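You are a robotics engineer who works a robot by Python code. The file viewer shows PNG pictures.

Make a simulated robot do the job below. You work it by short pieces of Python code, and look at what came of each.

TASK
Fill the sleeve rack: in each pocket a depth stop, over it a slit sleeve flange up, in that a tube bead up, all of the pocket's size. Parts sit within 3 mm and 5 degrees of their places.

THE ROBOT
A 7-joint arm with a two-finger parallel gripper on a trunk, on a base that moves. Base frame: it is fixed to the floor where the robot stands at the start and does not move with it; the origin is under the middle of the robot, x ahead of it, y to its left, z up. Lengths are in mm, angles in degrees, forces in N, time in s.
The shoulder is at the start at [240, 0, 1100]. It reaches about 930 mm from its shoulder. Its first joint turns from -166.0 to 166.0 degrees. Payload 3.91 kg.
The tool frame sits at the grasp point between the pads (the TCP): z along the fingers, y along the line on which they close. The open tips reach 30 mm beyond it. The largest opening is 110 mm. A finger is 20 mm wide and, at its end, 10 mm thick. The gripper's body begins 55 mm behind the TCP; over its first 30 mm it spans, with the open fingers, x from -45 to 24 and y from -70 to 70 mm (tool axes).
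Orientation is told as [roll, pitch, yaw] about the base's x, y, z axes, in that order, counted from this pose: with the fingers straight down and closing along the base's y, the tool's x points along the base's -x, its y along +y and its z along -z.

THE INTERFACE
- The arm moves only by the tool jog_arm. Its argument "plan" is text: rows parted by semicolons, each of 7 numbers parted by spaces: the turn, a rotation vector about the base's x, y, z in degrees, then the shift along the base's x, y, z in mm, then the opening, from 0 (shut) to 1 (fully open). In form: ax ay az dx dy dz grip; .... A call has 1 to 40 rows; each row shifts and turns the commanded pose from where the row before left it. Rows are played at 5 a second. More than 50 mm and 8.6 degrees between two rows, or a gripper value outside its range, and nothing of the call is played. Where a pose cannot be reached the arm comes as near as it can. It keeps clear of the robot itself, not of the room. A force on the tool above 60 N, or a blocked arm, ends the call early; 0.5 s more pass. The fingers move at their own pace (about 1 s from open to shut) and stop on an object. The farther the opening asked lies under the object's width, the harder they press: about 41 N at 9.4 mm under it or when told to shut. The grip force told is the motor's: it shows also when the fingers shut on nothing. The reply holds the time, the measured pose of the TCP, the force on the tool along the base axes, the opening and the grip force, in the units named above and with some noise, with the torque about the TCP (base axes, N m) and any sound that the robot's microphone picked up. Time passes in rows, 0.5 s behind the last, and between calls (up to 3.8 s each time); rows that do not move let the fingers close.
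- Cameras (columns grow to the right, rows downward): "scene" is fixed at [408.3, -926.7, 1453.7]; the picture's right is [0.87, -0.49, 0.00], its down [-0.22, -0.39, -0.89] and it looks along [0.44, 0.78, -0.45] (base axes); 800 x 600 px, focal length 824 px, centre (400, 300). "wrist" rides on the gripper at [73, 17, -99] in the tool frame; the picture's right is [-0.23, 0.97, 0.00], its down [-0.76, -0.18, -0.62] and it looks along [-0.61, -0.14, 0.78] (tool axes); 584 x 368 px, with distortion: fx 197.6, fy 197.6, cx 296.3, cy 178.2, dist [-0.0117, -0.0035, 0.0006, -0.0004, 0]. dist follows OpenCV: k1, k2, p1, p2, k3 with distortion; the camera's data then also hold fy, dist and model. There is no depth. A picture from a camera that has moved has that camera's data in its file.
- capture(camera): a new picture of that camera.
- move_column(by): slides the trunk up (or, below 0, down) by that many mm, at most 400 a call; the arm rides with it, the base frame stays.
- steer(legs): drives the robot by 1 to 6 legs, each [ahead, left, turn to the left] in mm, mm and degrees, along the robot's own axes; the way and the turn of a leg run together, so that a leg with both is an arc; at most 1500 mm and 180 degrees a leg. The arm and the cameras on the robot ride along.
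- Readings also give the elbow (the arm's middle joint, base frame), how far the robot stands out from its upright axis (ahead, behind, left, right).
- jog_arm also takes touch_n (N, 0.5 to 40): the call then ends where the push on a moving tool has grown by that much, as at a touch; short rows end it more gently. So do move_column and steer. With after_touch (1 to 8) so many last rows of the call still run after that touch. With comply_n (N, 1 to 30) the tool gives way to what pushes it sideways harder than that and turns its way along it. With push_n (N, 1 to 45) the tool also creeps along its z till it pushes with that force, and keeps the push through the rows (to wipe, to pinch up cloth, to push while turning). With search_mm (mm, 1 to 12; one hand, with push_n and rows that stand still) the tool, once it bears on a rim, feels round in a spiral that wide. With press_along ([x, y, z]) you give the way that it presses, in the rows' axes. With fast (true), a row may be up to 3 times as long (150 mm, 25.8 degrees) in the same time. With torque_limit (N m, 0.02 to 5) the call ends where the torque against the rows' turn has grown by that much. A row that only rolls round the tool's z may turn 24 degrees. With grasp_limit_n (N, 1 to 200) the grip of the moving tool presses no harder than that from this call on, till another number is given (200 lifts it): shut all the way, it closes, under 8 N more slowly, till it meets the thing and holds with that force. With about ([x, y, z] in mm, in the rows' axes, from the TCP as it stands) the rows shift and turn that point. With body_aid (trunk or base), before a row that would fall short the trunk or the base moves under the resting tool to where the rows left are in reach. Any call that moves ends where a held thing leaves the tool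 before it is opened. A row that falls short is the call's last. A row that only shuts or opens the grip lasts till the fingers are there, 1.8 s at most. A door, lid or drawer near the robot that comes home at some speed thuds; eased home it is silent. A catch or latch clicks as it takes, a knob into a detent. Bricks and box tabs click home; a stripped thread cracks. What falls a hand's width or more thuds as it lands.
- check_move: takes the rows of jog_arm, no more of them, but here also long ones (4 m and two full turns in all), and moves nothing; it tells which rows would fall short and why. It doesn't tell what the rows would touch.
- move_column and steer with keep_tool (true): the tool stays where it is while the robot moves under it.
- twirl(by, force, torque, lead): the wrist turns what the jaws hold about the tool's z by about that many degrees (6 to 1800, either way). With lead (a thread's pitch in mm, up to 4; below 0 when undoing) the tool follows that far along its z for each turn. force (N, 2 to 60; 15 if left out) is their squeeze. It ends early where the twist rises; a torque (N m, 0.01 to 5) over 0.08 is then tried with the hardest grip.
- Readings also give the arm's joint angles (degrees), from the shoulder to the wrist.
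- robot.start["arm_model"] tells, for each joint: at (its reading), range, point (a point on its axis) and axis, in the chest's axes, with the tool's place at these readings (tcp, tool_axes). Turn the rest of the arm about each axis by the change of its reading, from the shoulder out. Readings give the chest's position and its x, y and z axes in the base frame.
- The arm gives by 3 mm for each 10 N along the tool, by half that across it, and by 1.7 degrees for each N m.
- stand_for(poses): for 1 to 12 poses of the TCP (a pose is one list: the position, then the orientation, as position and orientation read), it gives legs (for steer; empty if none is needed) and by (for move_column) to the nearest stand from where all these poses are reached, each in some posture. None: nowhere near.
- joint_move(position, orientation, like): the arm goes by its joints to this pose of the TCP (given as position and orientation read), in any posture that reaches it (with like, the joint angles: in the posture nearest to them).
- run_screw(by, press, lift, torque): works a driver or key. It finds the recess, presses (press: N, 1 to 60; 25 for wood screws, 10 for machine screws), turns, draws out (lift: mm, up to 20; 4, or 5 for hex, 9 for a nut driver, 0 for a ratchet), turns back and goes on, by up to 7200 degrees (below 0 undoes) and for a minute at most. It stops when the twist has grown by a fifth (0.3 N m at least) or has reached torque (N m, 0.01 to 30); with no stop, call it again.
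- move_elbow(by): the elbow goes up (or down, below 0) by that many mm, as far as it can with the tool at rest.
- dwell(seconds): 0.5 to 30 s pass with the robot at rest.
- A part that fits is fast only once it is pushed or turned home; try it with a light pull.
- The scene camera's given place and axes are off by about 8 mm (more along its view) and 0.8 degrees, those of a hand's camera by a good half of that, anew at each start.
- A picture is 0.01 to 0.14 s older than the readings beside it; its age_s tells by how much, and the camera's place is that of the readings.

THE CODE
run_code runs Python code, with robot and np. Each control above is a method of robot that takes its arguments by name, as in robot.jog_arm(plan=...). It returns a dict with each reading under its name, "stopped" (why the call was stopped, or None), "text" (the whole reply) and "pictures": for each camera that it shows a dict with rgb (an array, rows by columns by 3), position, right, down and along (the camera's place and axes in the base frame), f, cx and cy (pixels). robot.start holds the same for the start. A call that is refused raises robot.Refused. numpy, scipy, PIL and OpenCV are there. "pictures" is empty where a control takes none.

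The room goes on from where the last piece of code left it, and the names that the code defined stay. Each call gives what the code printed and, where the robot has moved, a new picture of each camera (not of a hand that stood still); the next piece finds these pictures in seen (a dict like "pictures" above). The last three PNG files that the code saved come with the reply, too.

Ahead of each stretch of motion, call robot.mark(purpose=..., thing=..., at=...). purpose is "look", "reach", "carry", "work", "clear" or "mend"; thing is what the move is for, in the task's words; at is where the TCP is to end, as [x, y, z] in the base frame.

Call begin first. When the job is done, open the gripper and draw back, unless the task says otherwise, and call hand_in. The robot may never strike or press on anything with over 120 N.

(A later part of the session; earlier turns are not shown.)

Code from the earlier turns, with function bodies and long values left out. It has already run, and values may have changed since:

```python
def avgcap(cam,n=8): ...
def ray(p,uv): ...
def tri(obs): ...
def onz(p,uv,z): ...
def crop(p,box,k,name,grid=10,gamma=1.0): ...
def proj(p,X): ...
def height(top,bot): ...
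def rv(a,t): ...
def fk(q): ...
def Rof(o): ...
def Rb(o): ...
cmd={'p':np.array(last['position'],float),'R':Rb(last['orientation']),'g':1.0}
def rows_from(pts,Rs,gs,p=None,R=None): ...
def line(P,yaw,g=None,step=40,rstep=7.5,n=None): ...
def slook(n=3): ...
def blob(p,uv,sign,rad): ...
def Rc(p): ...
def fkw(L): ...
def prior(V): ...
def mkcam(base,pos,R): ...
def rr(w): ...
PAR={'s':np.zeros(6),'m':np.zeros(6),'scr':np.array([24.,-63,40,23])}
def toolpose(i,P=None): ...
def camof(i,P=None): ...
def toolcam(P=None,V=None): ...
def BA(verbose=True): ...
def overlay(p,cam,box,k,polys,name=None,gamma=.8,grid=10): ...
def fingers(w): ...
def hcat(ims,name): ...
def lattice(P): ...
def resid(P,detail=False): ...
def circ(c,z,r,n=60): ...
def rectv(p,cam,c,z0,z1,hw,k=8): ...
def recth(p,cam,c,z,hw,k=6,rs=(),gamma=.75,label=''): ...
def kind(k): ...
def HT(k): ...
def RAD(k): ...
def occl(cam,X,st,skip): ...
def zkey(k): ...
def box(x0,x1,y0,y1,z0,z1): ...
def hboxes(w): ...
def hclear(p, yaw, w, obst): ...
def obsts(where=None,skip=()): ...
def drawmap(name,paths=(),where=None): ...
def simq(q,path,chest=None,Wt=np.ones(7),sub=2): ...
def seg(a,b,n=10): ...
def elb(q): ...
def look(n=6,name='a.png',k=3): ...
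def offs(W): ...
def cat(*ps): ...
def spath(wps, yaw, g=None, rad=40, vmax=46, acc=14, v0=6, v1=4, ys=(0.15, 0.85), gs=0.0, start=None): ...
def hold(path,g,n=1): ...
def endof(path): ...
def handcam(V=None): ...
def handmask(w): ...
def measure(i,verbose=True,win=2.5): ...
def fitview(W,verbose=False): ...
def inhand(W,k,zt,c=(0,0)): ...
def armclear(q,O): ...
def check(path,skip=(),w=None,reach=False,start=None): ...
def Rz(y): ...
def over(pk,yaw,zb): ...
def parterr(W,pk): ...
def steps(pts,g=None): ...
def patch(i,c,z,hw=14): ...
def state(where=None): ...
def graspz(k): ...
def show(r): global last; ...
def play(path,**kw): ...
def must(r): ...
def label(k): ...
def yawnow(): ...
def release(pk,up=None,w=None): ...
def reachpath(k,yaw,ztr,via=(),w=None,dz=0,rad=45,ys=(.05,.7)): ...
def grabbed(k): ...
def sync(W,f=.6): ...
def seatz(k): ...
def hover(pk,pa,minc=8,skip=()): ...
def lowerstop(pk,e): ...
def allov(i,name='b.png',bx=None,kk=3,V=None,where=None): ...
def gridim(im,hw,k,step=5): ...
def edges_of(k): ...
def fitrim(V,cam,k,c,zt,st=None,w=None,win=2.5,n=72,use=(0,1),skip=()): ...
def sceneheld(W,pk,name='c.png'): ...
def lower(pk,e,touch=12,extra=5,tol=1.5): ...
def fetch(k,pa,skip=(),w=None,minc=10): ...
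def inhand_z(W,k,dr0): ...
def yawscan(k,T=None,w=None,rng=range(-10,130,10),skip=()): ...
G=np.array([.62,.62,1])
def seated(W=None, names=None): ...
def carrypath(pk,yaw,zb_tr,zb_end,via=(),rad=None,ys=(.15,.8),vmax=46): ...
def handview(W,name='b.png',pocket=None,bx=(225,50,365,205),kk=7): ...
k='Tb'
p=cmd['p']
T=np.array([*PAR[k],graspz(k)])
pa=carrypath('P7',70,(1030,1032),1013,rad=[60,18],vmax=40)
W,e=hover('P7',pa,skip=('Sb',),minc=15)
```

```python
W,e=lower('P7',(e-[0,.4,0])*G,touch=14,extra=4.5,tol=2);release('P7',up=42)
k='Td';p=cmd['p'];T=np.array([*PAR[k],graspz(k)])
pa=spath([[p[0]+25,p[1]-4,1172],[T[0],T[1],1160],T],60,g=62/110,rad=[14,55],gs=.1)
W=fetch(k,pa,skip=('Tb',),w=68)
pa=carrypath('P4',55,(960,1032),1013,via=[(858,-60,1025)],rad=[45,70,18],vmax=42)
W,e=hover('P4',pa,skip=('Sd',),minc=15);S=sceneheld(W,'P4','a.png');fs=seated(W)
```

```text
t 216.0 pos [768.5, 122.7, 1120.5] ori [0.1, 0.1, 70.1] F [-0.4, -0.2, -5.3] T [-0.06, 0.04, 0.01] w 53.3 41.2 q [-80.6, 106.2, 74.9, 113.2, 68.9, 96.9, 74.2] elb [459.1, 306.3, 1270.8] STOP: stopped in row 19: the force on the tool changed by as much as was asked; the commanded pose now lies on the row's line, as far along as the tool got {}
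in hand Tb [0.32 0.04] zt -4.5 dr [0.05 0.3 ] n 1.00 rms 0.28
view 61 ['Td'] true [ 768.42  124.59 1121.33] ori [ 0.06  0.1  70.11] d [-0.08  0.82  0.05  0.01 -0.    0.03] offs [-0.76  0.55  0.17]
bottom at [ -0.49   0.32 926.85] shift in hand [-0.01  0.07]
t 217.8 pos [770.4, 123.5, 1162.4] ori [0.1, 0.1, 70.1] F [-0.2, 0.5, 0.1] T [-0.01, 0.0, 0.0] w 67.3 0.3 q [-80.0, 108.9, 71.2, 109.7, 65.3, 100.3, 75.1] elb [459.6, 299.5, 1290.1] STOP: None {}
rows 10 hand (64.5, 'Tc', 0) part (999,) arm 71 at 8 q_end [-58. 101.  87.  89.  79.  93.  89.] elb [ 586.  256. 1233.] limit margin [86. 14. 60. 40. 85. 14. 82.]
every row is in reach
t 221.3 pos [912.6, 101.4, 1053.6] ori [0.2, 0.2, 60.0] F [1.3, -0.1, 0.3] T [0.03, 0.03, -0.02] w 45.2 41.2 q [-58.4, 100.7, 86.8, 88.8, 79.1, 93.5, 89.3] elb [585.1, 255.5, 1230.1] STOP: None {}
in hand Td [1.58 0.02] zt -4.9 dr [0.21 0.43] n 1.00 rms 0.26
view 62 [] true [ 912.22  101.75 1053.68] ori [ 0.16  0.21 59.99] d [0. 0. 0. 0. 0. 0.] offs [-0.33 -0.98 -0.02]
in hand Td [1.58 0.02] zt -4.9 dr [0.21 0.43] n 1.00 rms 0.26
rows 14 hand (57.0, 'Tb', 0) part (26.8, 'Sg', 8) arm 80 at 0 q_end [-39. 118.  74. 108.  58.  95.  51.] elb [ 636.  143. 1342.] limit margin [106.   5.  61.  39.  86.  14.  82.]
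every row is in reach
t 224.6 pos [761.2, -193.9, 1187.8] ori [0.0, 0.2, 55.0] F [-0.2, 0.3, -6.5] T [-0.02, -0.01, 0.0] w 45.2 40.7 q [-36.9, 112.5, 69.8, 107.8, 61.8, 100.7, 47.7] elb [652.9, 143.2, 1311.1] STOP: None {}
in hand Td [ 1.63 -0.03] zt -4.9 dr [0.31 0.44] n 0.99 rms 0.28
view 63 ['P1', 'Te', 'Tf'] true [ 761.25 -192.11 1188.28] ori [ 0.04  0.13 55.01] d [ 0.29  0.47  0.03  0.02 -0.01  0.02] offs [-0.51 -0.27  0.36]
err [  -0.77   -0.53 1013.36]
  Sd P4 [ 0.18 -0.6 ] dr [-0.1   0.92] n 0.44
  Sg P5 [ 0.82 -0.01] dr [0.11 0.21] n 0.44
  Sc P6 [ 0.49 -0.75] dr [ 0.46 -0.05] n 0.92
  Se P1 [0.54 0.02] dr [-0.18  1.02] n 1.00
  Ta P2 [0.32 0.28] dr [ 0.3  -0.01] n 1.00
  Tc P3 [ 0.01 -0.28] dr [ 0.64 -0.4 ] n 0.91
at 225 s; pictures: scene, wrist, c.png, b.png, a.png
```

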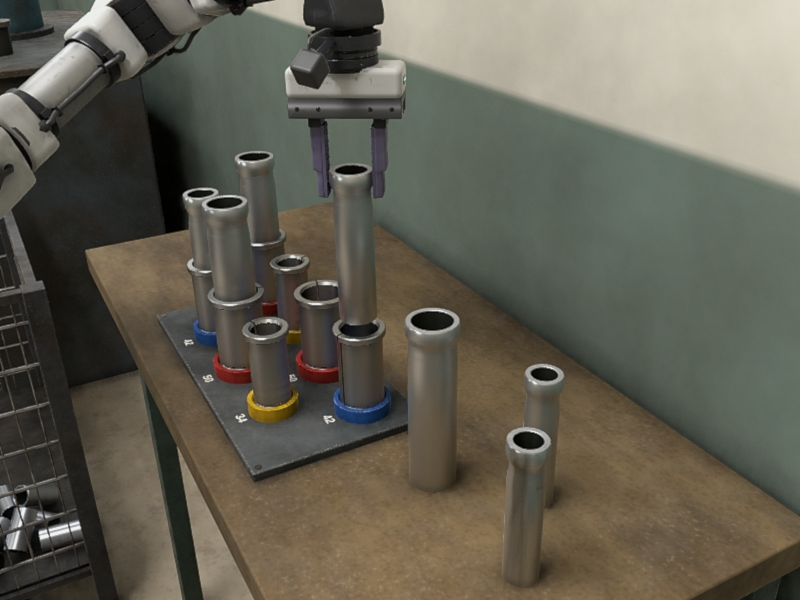

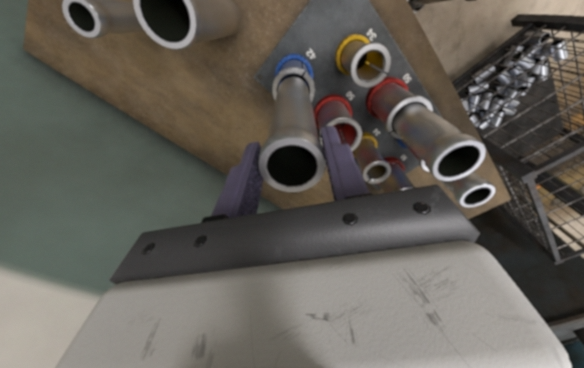

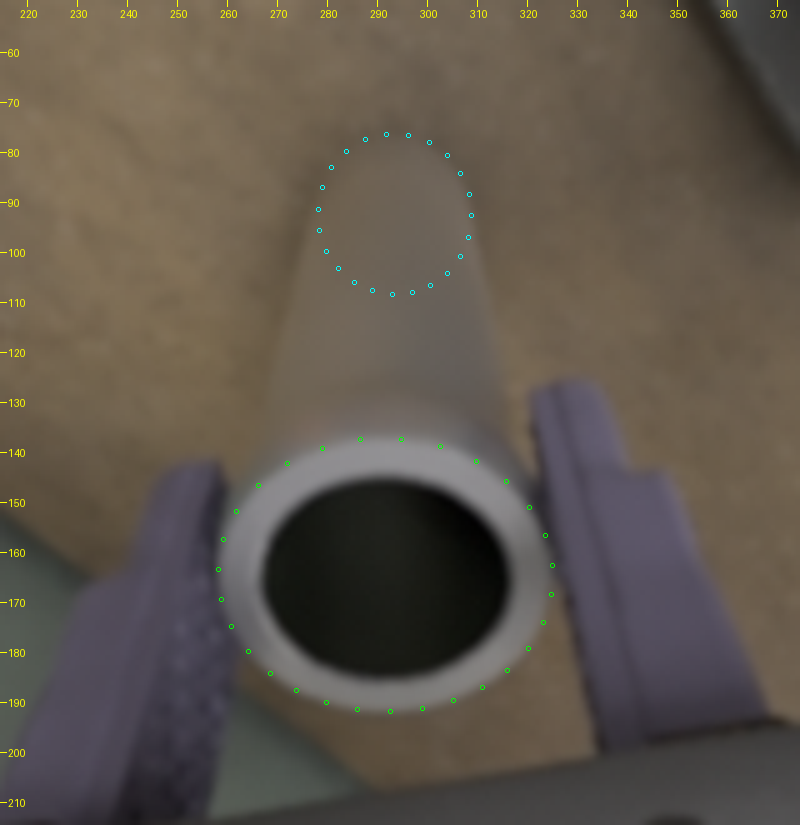

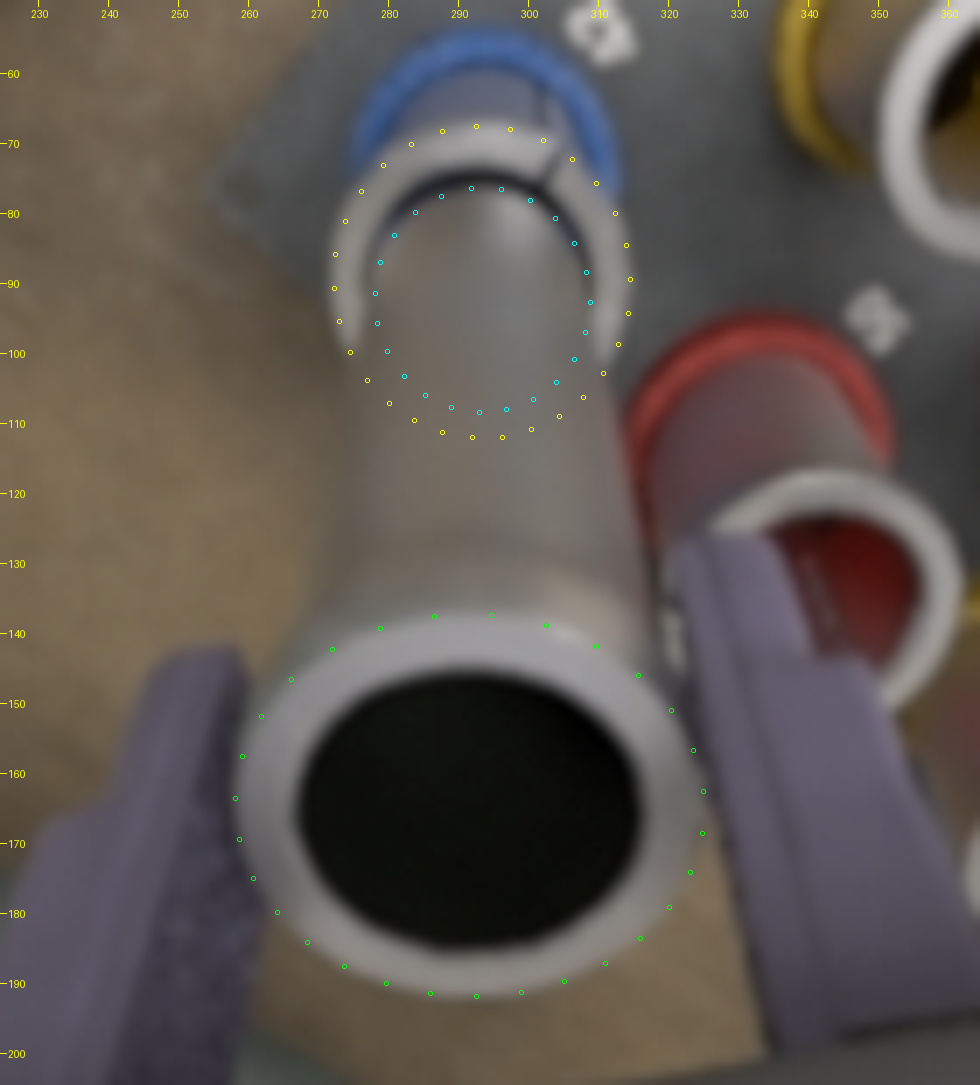

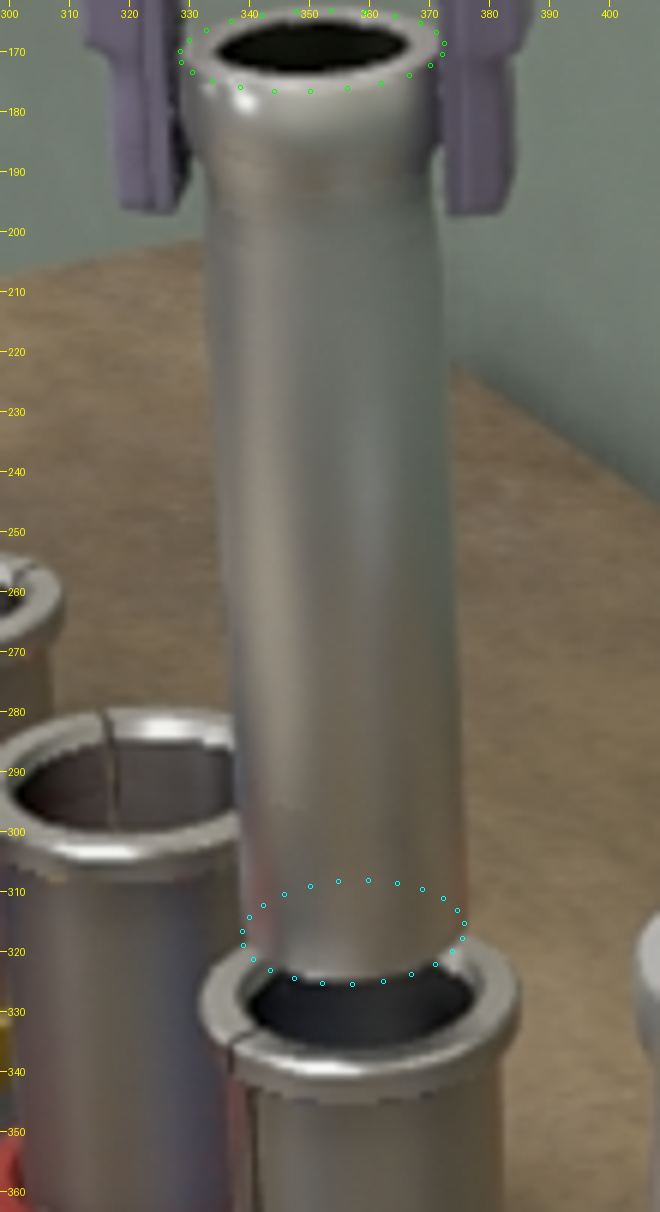

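```python
W,e=lower('P4',(e-[.2,-.3,0])*G,touch=14,extra=4.5,tol=2);release('P4',up=42)
k='Te';p=cmd['p'];T=np.array([*PAR[k],graspz(k)])
pa=spath([[p[0]+2,p[1]-25,1152],[T[0],T[1],1142],T],55,g=70/110,rad=[14,35],gs=.1)
W=fetch(k,pa,skip=('Td',),w=70)
pa=carrypath('P5',55,(935,1032),1013,via=[(870,-235,995),(860,-120,1030)],rad=[35,55,50,18],vmax=42)
W,e=hover('P5',pa,skip=('Sg',),minc=15);S=sceneheld(W,'P5','a.png');fs=seated(W)
```

```text
t 228.7 pos [762.3, -191.8, 1101.4] ori [0.0, 0.2, 55.0] F [0.0, -0.3, 5.1] T [0.13, 0.13, -0.03] w 45.2 41.1 q [-37.5, 106.6, 77.9, 114.9, 69.7, 93.6, 45.6] elb [665.4, 153.9, 1272.0] STOP: None {}
in hand Td [ 1.64 -0.07] zt -4.9 dr [0.19 0.46] n 1.00 rms 0.28
view 64 ['P1', 'Te'] true [ 762.11 -191.73 1100.94] ori [ 0.08  0.11 54.97] d [0.22 0.21 0.18 0.01 0.   0.01] offs [-0.26 -0.03  4.29]
bottom at [  0.06  -0.03 926.02] shift in hand [ 0.01 -0.04]
t 231.2 pos [761.4, -191.2, 1138.0] ori [0.0, 0.3, 55.0] F [0.0, -0.3, -0.1] T [-0.02, 0.01, 0.01] w 59.1 0.0 q [-37.7, 109.0, 74.1, 112.3, 66.1, 96.6, 46.6] elb [659.7, 152.9, 1289.8] STOP: None {}
rows 10 hand (48.2, 'Tf', 8) part (999,) arm 54 at 9 q_end [-15. 107.  87. 100.  73.  90.  39.] elb [ 713.   27. 1268.] limit margin [128.  12.  60.  36.  91.  18. 126.]
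every row is in reach
t 234.6 pos [774.9, -329.1, 1073.5] ori [0.2, 0.2, 55.1] F [0.5, -1.1, 0.3] T [-0.01, 0.06, -0.03] w 53.2 40.4 q [-14.9, 106.9, 86.7, 100.3, 72.6, 90.1, 39.3] elb [712.7, 27.1, 1264.4] STOP: None {}
in hand Te [ 0.43 -0.05] zt -4.5 dr [0.12 0.42] n 0.99 rms 0.32
view 65 ['P1', 'Tf'] true [ 774.06 -329.05 1073.28] ori [ 0.18  0.17 55.08] d [-0.27 -0.31 -0.04  0.01  0.01 -0.01] offs [-0.51 -0.22 -0.42]
in hand Te [ 0.4  -0.04] zt -4.5 dr [0.12 0.41] n 0.99 rms 0.32
rows 14 hand (56.7, 'Tf', 0) part (46.6, 'Sd', 7) arm 57 at 0 q_end [-53. 111.  64. 110.  60. 105.  59.] elb [ 596.  216. 1305.] limit margin [111.  11.  61.  37.  92.   9. 106.]
every row is in reach
t 237.9 pos [766.5, -85.0, 1207.4] ori [0.0, 0.1, 55.1] F [0.6, 0.1, -8.5] T [-0.01, -0.02, -0.02] w 53.2 41.3 q [-52.6, 110.6, 64.0, 110.3, 60.6, 105.1, 58.7] elb [597.6, 219.8, 1301.2] STOP: None {}
in hand Te [ 0.45 -0.03] zt -4.5 dr [0.13 0.33] n 1.00 rms 0.29
view 66 ['P2'] true [ 765.43  -85.06 1207.52] ori [ 0.    0.15 55.09] d [-0.1   0.04  0.02  0.    0.01  0.  ] offs [1.06 0.85 0.05]
err [   0.79    0.5  1013.05]
  Sg P5 [ 1.32 -0.66] dr [0.01 0.77] n 0.47
  Sc P6 [ 0.81 -0.73] dr [0.08 0.03] n 0.39
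  Ta P2 [ 0.94 -0.32] dr [0.16 0.19] n 1.00
  Tc P3 [ 0.41 -0.92] dr [ 0.18 -0.12] n 1.00
  Td P4 [ 1.04 -0.77] dr [0.06 0.23] n 0.82
at 238 s; pictures: scene, wrist, c.png, b.png, a.png
```

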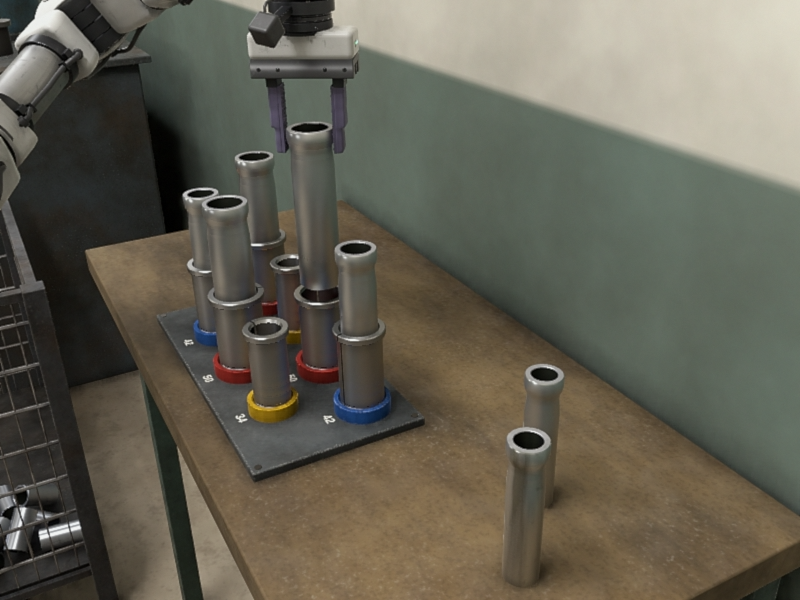

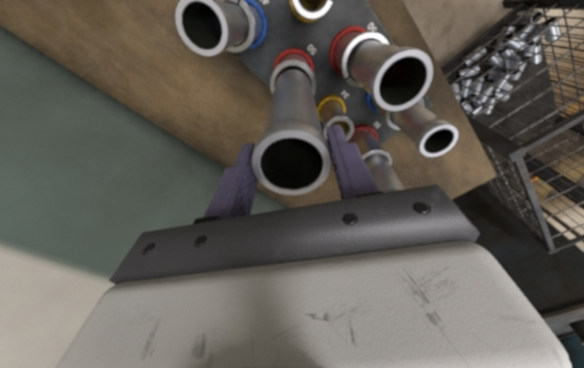

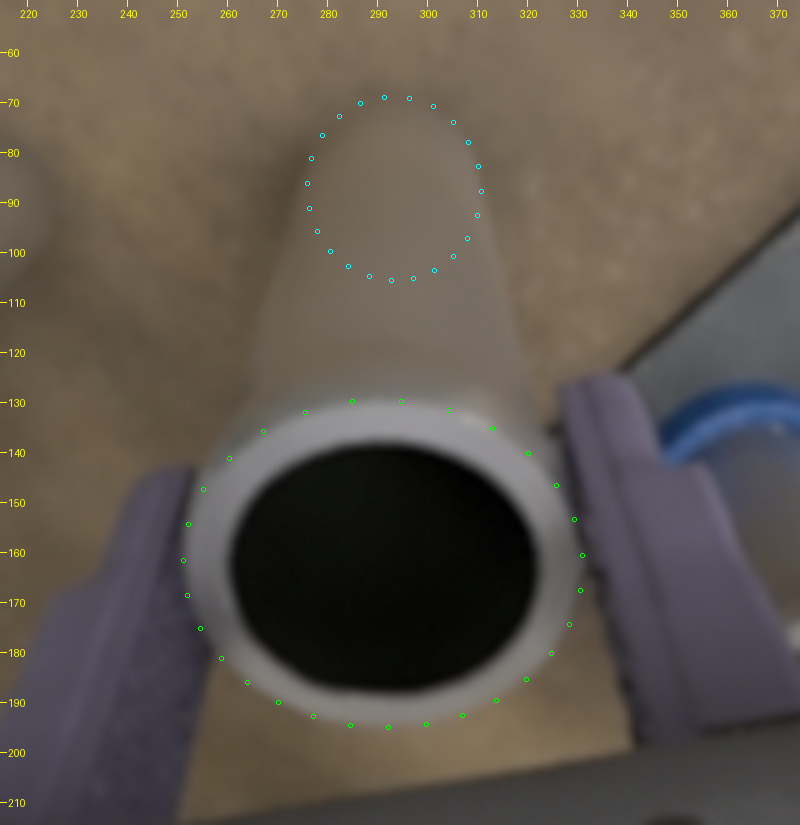

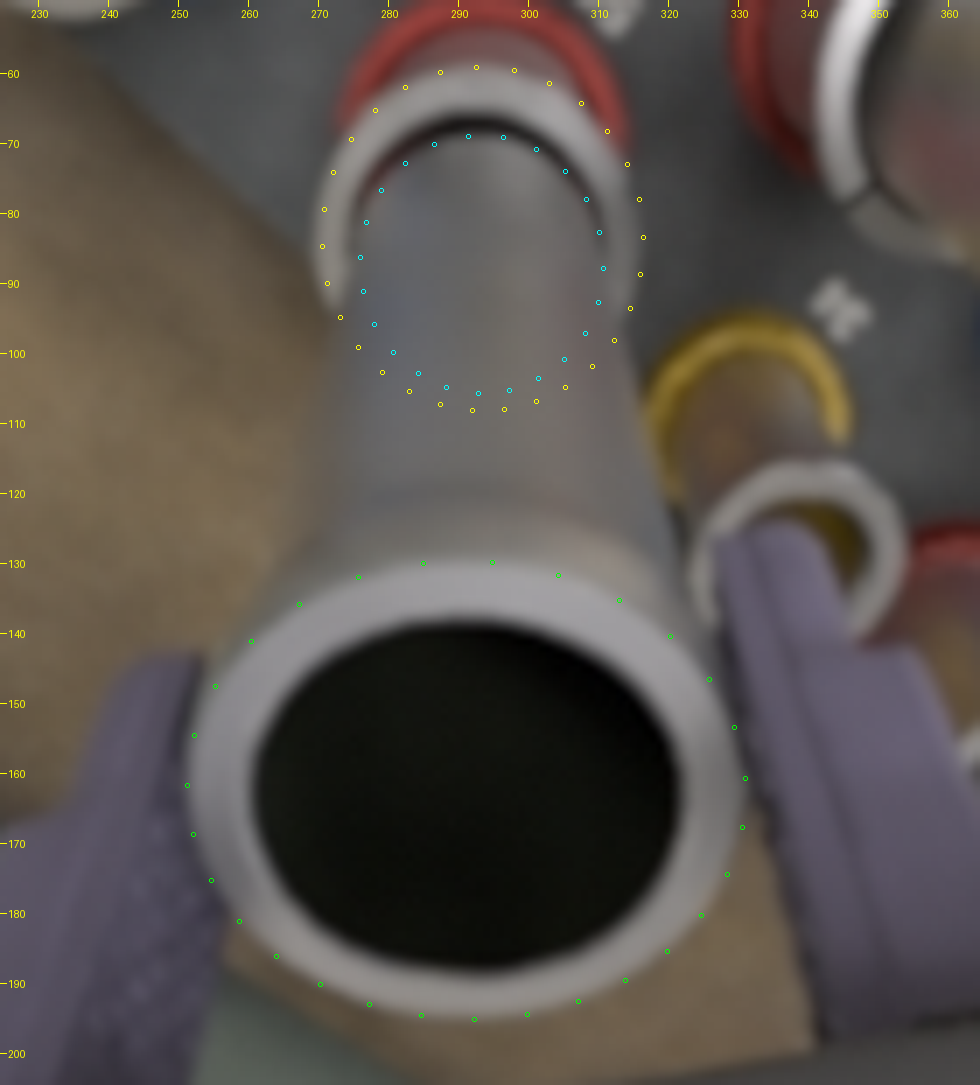

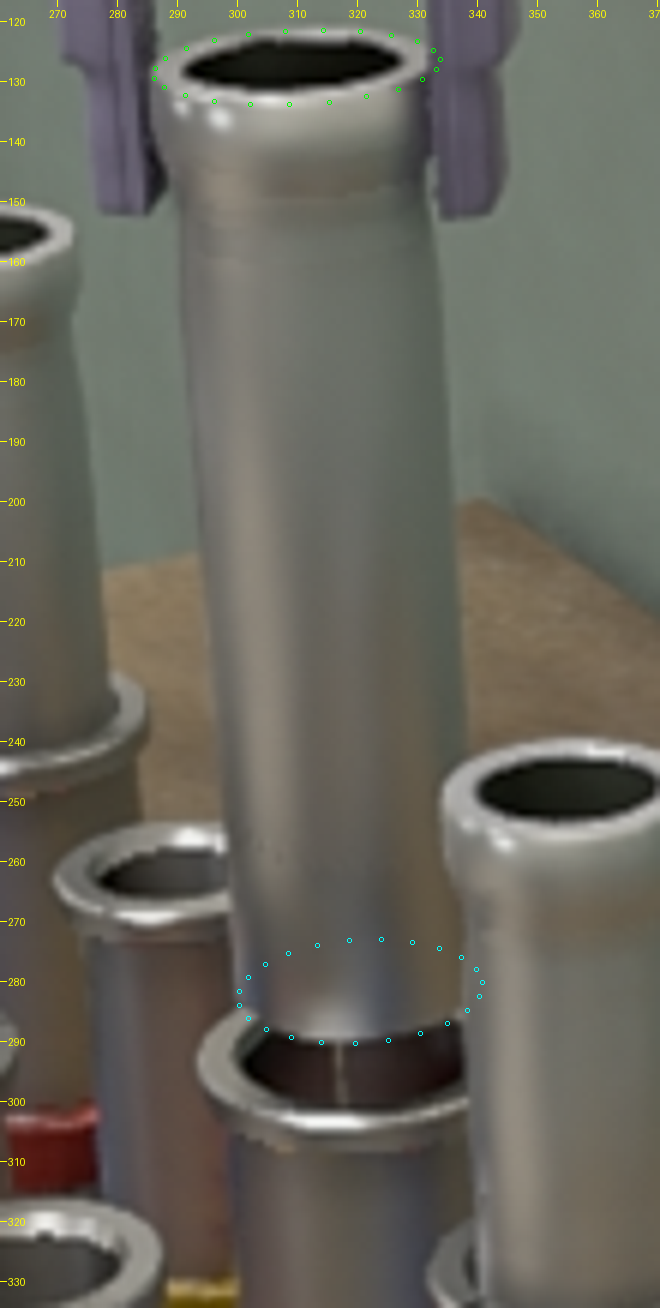

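```python
W,e=lower('P5',(e-[1,-.5,0])*G,touch=14,extra=4.5,tol=2);release('P5',up=42)
k='Tf';p=cmd['p'];T=np.array([*PAR[k],graspz(k)])
pa=spath([[p[0]+6,p[1]-25,1170],[800,-230,1160],[T[0],T[1],1110],T],55,g=54/110,rad=[14,50,38],gs=.1)
check(pa,skip=(k,'Te'),w=68,reach=True)
```

```text
t 242.0 pos [765.3, -85.9, 1122.0] ori [0.1, 0.0, 55.0] F [0.1, -0.1, 3.5] T [0.11, 0.1, -0.02] w 53.2 41.1 q [-53.7, 105.0, 72.3, 118.4, 68.2, 97.8, 56.8] elb [604.0, 229.5, 1264.1] STOP: None {}
in hand Te [ 0.4 -0. ] zt -4.5 dr [0.12 0.35] n 1.00 rms 0.29
view 67 ['P2'] true [ 764.98  -86.15 1121.51] ori [ 0.07  0.03 55.  ] d [-0.1   0.01  0.01  0.    0.01  0.  ] offs [0.48 0.38 5.  ]
bottom at [  0.33  -0.16 927.05] shift in hand [-0.05  0.03]
t 244.6 pos [765.0, -85.6, 1158.6] ori [0.2, 0.2, 54.9] F [-0.2, -0.2, -0.2] T [-0.01, 0.0, -0.01] w 67.3 0.0 q [-53.4, 107.6, 68.5, 115.1, 64.4, 100.9, 57.7] elb [600.6, 223.6, 1279.4] STOP: None {}
rows 13 hand (27.1, 'Td', 5) part (999,) arm 26 at 12 q_end [  2. 102.  94.  75.  77.  89.  49.] elb [ 724.  -72. 1235.] limit margin [112.  12.  53.  33.  87.  14. 115.]
every row is in reach
at 245 s; pictures: scene, wrist, b.png
```

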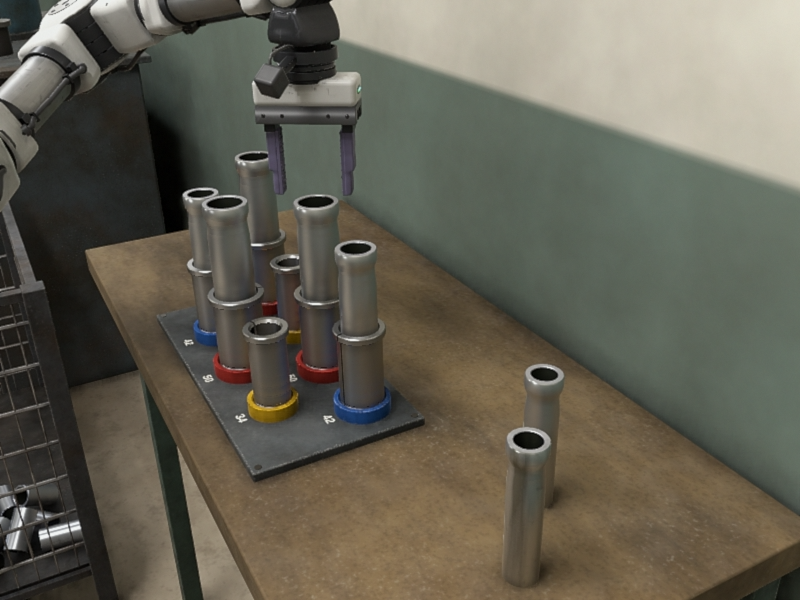

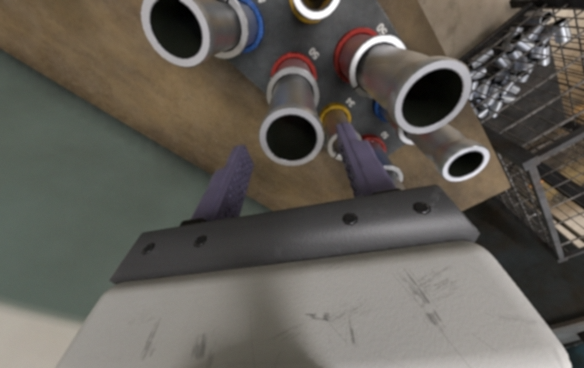

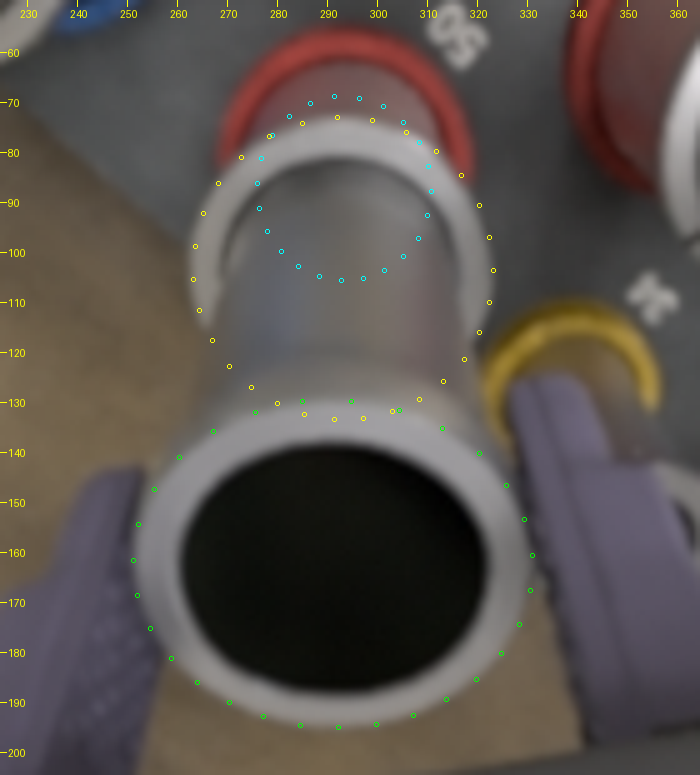

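```python
cs=camof('s');E=np.array([773.3,-163.8,1210.1])
rad=[np.linalg.norm(np.cross(E-cs['position'],ray(cs,uv))) for uv in [(342,191),(342,88)]];print(proj(cs,E),rad)
assert rad[0]<70
W=fetch(k,pa,skip=('Te',),w=68)
o=yawscan('P6',T=over('P6',55,926),w=52)
pa=carrypath('P6',55,(940,1032),1013,via=[(868,-150,1005),(868,12,1032)],rad=[40,60,65,18],vmax=42)
check(pa,skip=('Sc',),reach=True)
```

```text
[347.36 136.54] [np.float64(56.516856867224114), np.float64(49.144292223945506)]
rows 14 hand (27.1, 'Td', 5) part (999,) arm 26 at 12 q_end [  2. 102.  94.  75.  77.  89.  49.] elb [ 724.  -72. 1235.] limit margin [112.  12.  53.  33.  87.  14. 115.]
every row is in reach
t 248.6 pos [847.4, -412.7, 1033.9] ori [0.2, 0.2, 55.0] F [-1.4, 0.2, 0.0] T [-0.01, 0.01, -0.01] w 37.4 41.2 q [1.6, 102.0, 93.7, 74.7, 77.2, 89.7, 49.5] elb [726.2, -72.2, 1235.6] STOP: None {}
in hand Tf [-0.73  0.11] zt -4.8 dr [0.   0.33] n 0.98 rms 0.32
view 68 ['P1', 'P4'] true [ 847.24 -412.05 1033.89] ori [ 0.21  0.15 54.98] d [-0.04  0.14  0.2   0.02  0.01 -0.  ] offs [-0.14  0.05  0.19]
in hand Tf [-0.6   0.08] zt -5.0 dr [0.04 0.35] n 0.98 rms 0.32
P6 [(-10, 27), (0, 28), (10, 27), (20, 25), (30, 26), (40, 30), (50, 37), (60, 36), (70, 36), (80, 30), (90, 27), (100, 26), (110, 29), (120, 30)]
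rows 18 hand (52.1, 'Te', 10) part (53.0, 'Sg', 10) arm 29 at 0 q_end [-68. 107.  67. 114.  65. 103.  73.] elb [ 529.  275. 1278.] limit margin [96. 14. 54. 33. 87. 11. 94.]
every row is in reach
at 249 s; pictures: scene, wrist, c.png
```

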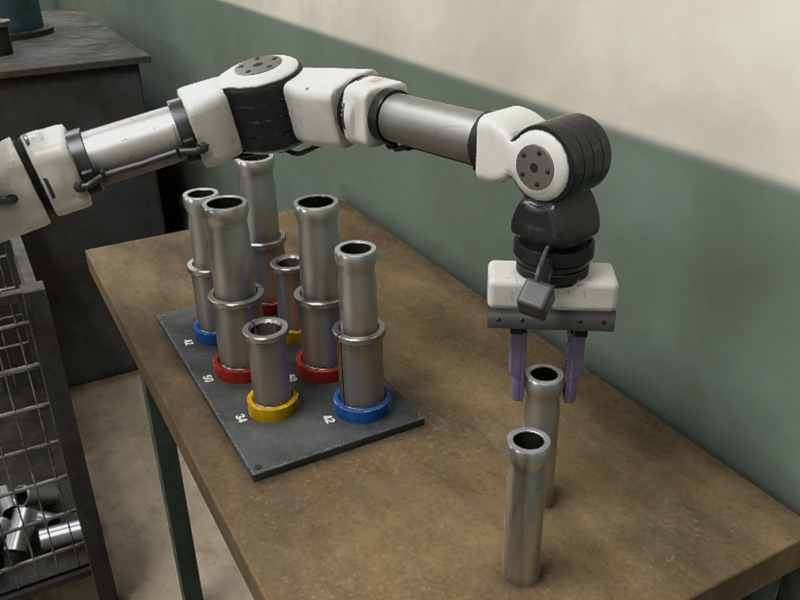

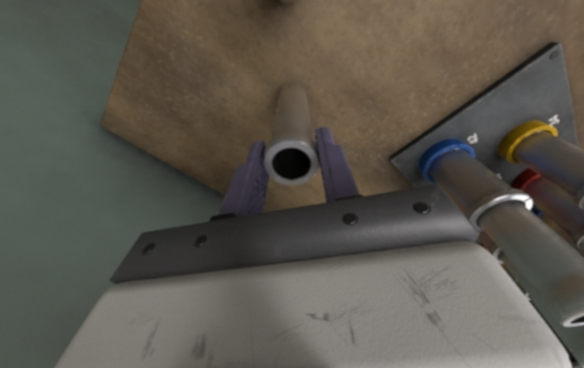

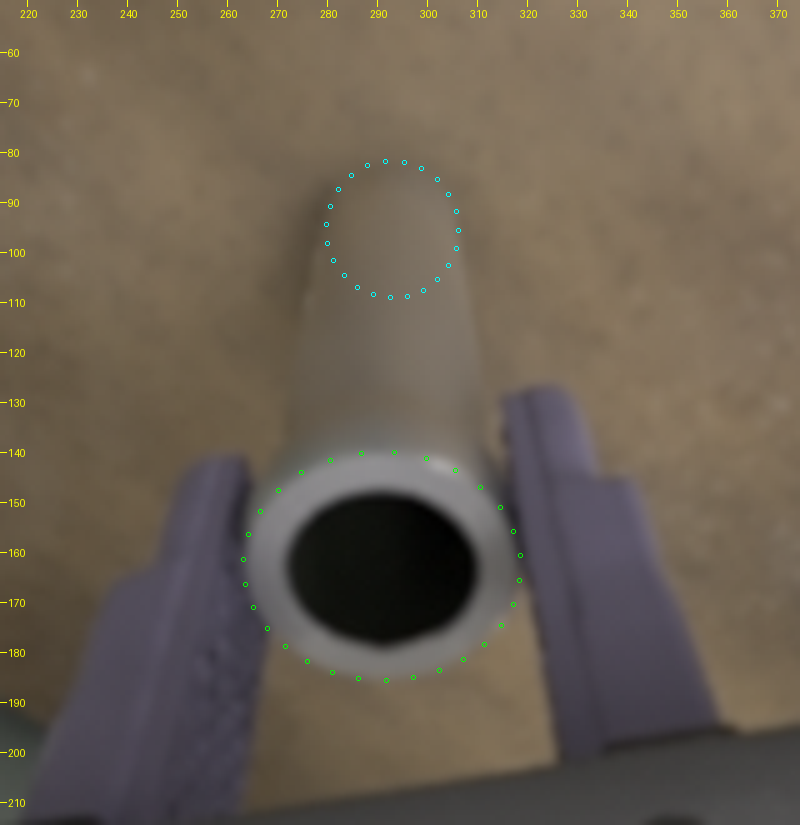

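```python
W,e=hover('P6',pa,skip=('Sc',),minc=15);S=sceneheld(W,'P6','a.png');fs=seated(W)
```

```text
rows 18 hand (52.1, 'Te', 10) part (53.0, 'Sg', 10) arm 29 at 0 q_end [-68. 107.  67. 114.  65. 103.  73.] elb [ 529.  275. 1278.] limit margin [96. 14. 54. 33. 87. 11. 94.]
every row is in reach
t 252.6 pos [765.4, 18.4, 1166.2] ori [0.2, 0.2, 54.9] F [0.3, 1.1, -4.1] T [0.01, 0.02, 0.0] w 37.4 40.9 q [-67.9, 106.8, 67.1, 114.3, 64.4, 102.9, 72.5] elb [531.2, 275.8, 1276.2] STOP: None {}
in hand Tf [-0.54  0.02] zt -5.0 dr [0.05 0.32] n 1.00 rms 0.26
view 69 ['P3', 'P6', 'P7'] true [ 765.94   19.27 1166.61] ori [ 0.2   0.19 54.98] d [ 0.1   0.19  0.08  0.02 -0.01 -0.  ] offs [-1.13 -0.51 -1.37]
err [  -1.8    -0.61 1011.64]
  Tc P3 [-0.76 -0.06] dr [0.21 0.26] n 1.00
  Te P5 [ 0.21 -0.59] dr [-0.01  0.33] n 0.71
at 253 s; pictures: scene, wrist, b.png, a.png
```

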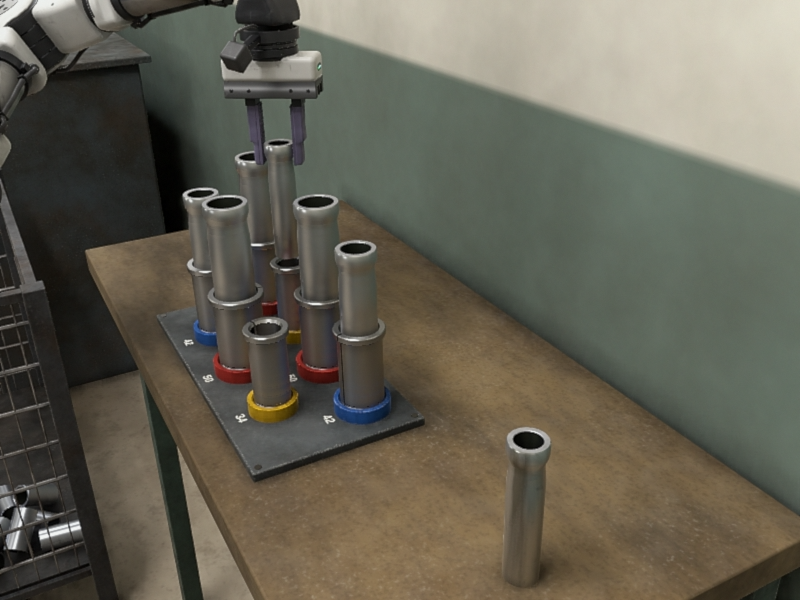

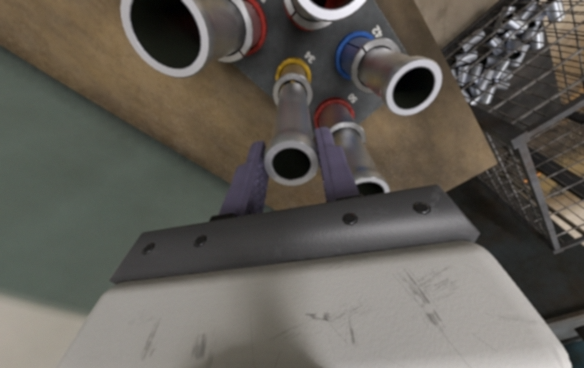

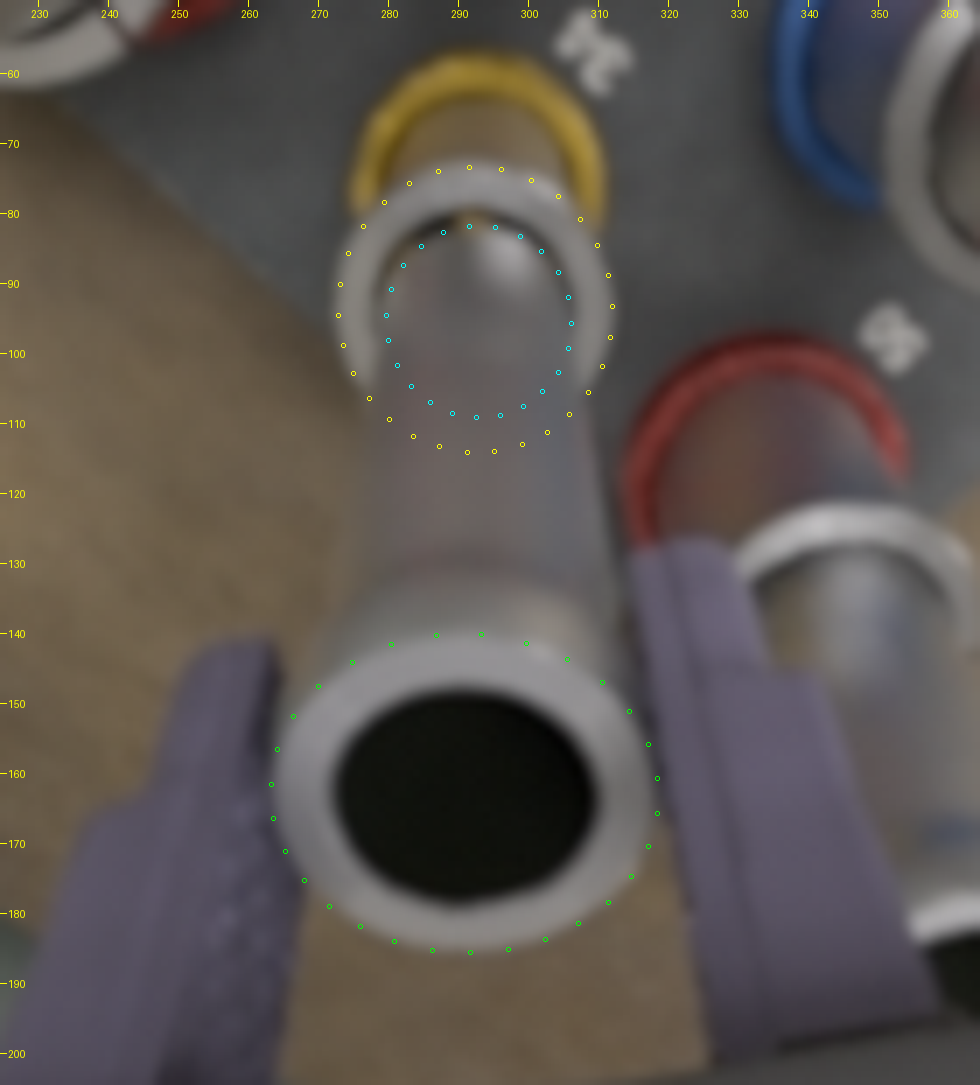

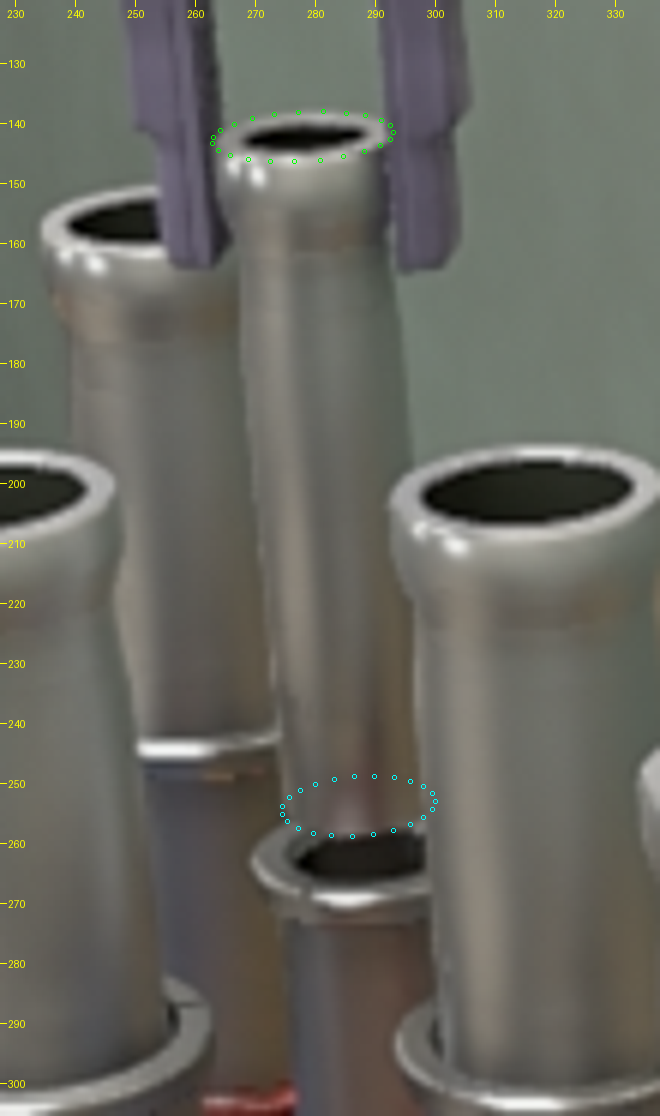

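```python
W,e=lower('P6',e*[.75,.75,1],touch=12,extra=4,tol=2);release('P6',up=42)
k='Tg';p=cmd['p'];T=np.array([*PAR[k],graspz(k)])
pa=spath([[p[0],p[1],1176],[770,-215,1172],[T[0],T[1],1105],T],55,g=54/110,rad=[30,60,38],gs=.1)
W=fetch(k,pa,skip=('Tf',),w=54,minc=15)
pa=carrypath('P1',55,(945,1032),1013,via=[(662,-255,1022)],rad=[40,70,18],vmax=42)
W,e=hover('P1',pa,skip=('Se',),minc=15);S=sceneheld(W,'P1','a.png');fs=seated(W)
o=yawscan('P1',T=over('P1',55,926),w=52,rng=[55])
```

```text
t 256.5 pos [768.6, 21.4, 1082.0] ori [0.0, 0.3, 55.1] F [-0.7, 0.1, 0.8] T [0.13, 0.11, 0.01] w 37.4 41.1 q [-68.7, 100.7, 75.7, 120.4, 73.3, 96.6, 71.3] elb [529.7, 286.9, 1234.7] STOP: None {}
in hand Tf [-0.5   0.01] zt -5.0 dr [0.01 0.34] n 1.00 rms 0.25
view 70 ['P3'] true [ 768.46   21.1  1082.38] ori [ 0.    0.21 55.05] d [-0.03  0.05  0.02  0.    0.   -0.  ] offs [0.04 0.87 3.44]
bottom at [  1.17   0.91 927.41] shift in hand [ 0.04 -0.01]
t 258.4 pos [767.9, 20.3, 1120.2] ori [-0.1, 0.2, 55.1] F [0.2, 0.4, 0.2] T [-0.01, -0.02, -0.02] w 51.2 0.0 q [-68.4, 103.3, 71.4, 117.9, 69.1, 99.5, 71.8] elb [531.2, 282.3, 1253.7] STOP: None {}
rows 19 hand (26.2, 'Te', 6) part (999,) arm 55 at 17 q_end [ 12. 106.  99.  75.  72.  86.  40.] elb [ 706. -131. 1255.] limit margin [ 96.   7.  48.  30.  92.  12. 100.]
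every row is in reach
t 263.4 pos [771.6, -486.6, 1035.7] ori [-0.1, 0.2, 55.0] F [0.4, 0.8, 0.4] T [0.0, 0.0, 0.04] w 37.0 41.2 q [11.3, 103.8, 95.6, 75.7, 75.2, 87.9, 39.3] elb [709.5, -133.8, 1242.4] STOP: None {}
in hand Tg [ 0.28 -0.08] zt -6.3 dr [-0.01  0.36] n 0.99 rms 0.28
view 71 ['P1'] true [ 771.39 -486.35 1035.32] ori [-0.12  0.21 54.98] d [-0.03  0.03  0.06  0.01  0.    0.  ] offs [0.02 0.65 1.62]
in hand Tg [ 0.32 -0.09] zt -6.4 dr [0.01 0.37] n 0.98 rms 0.28
rows 15 hand (60.6, 'Ta', 14) part (54.0, 'Sd', 11) arm 50 at 0 q_end [-49. 107.  60. 127.  58. 101.  39.] elb [ 616.  210. 1285.] limit margin [115.   8.  52.  20.  89.  13. 132.]
every row is in reach
t 266.8 pos [671.3, -136.6, 1167.8] ori [-0.1, 0.1, 55.0] F [0.4, -1.1, -4.8] T [0.02, 0.02, -0.01] w 37.0 40.5 q [-48.4, 105.6, 59.3, 127.4, 58.3, 102.9, 38.3] elb [620.2, 208.4, 1271.7] STOP: None {}
in hand Tg [ 0.4  -0.12] zt -6.4 dr [0.11 0.32] n 1.00 rms 0.31
view 72 ['P2', 'P4'] true [ 672.02 -136.34 1167.99] ori [-0.14  0.12 54.99] d [ 0.12  0.07  0.08  0.01 -0.01  0.  ] offs [ 0.58  0.13 -1.41]
err [   0.77   -0.31 1011.59]
  Se P1 [1.2  0.01] dr [-0.24  0.91] n 0.47
  Td P4 [ 0.81 -0.46] dr [ 0.19 -0.04] n 1.00
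P1 [(55, 37)]
at 267 s; pictures: scene, wrist, c.png, b.png, a.png
```

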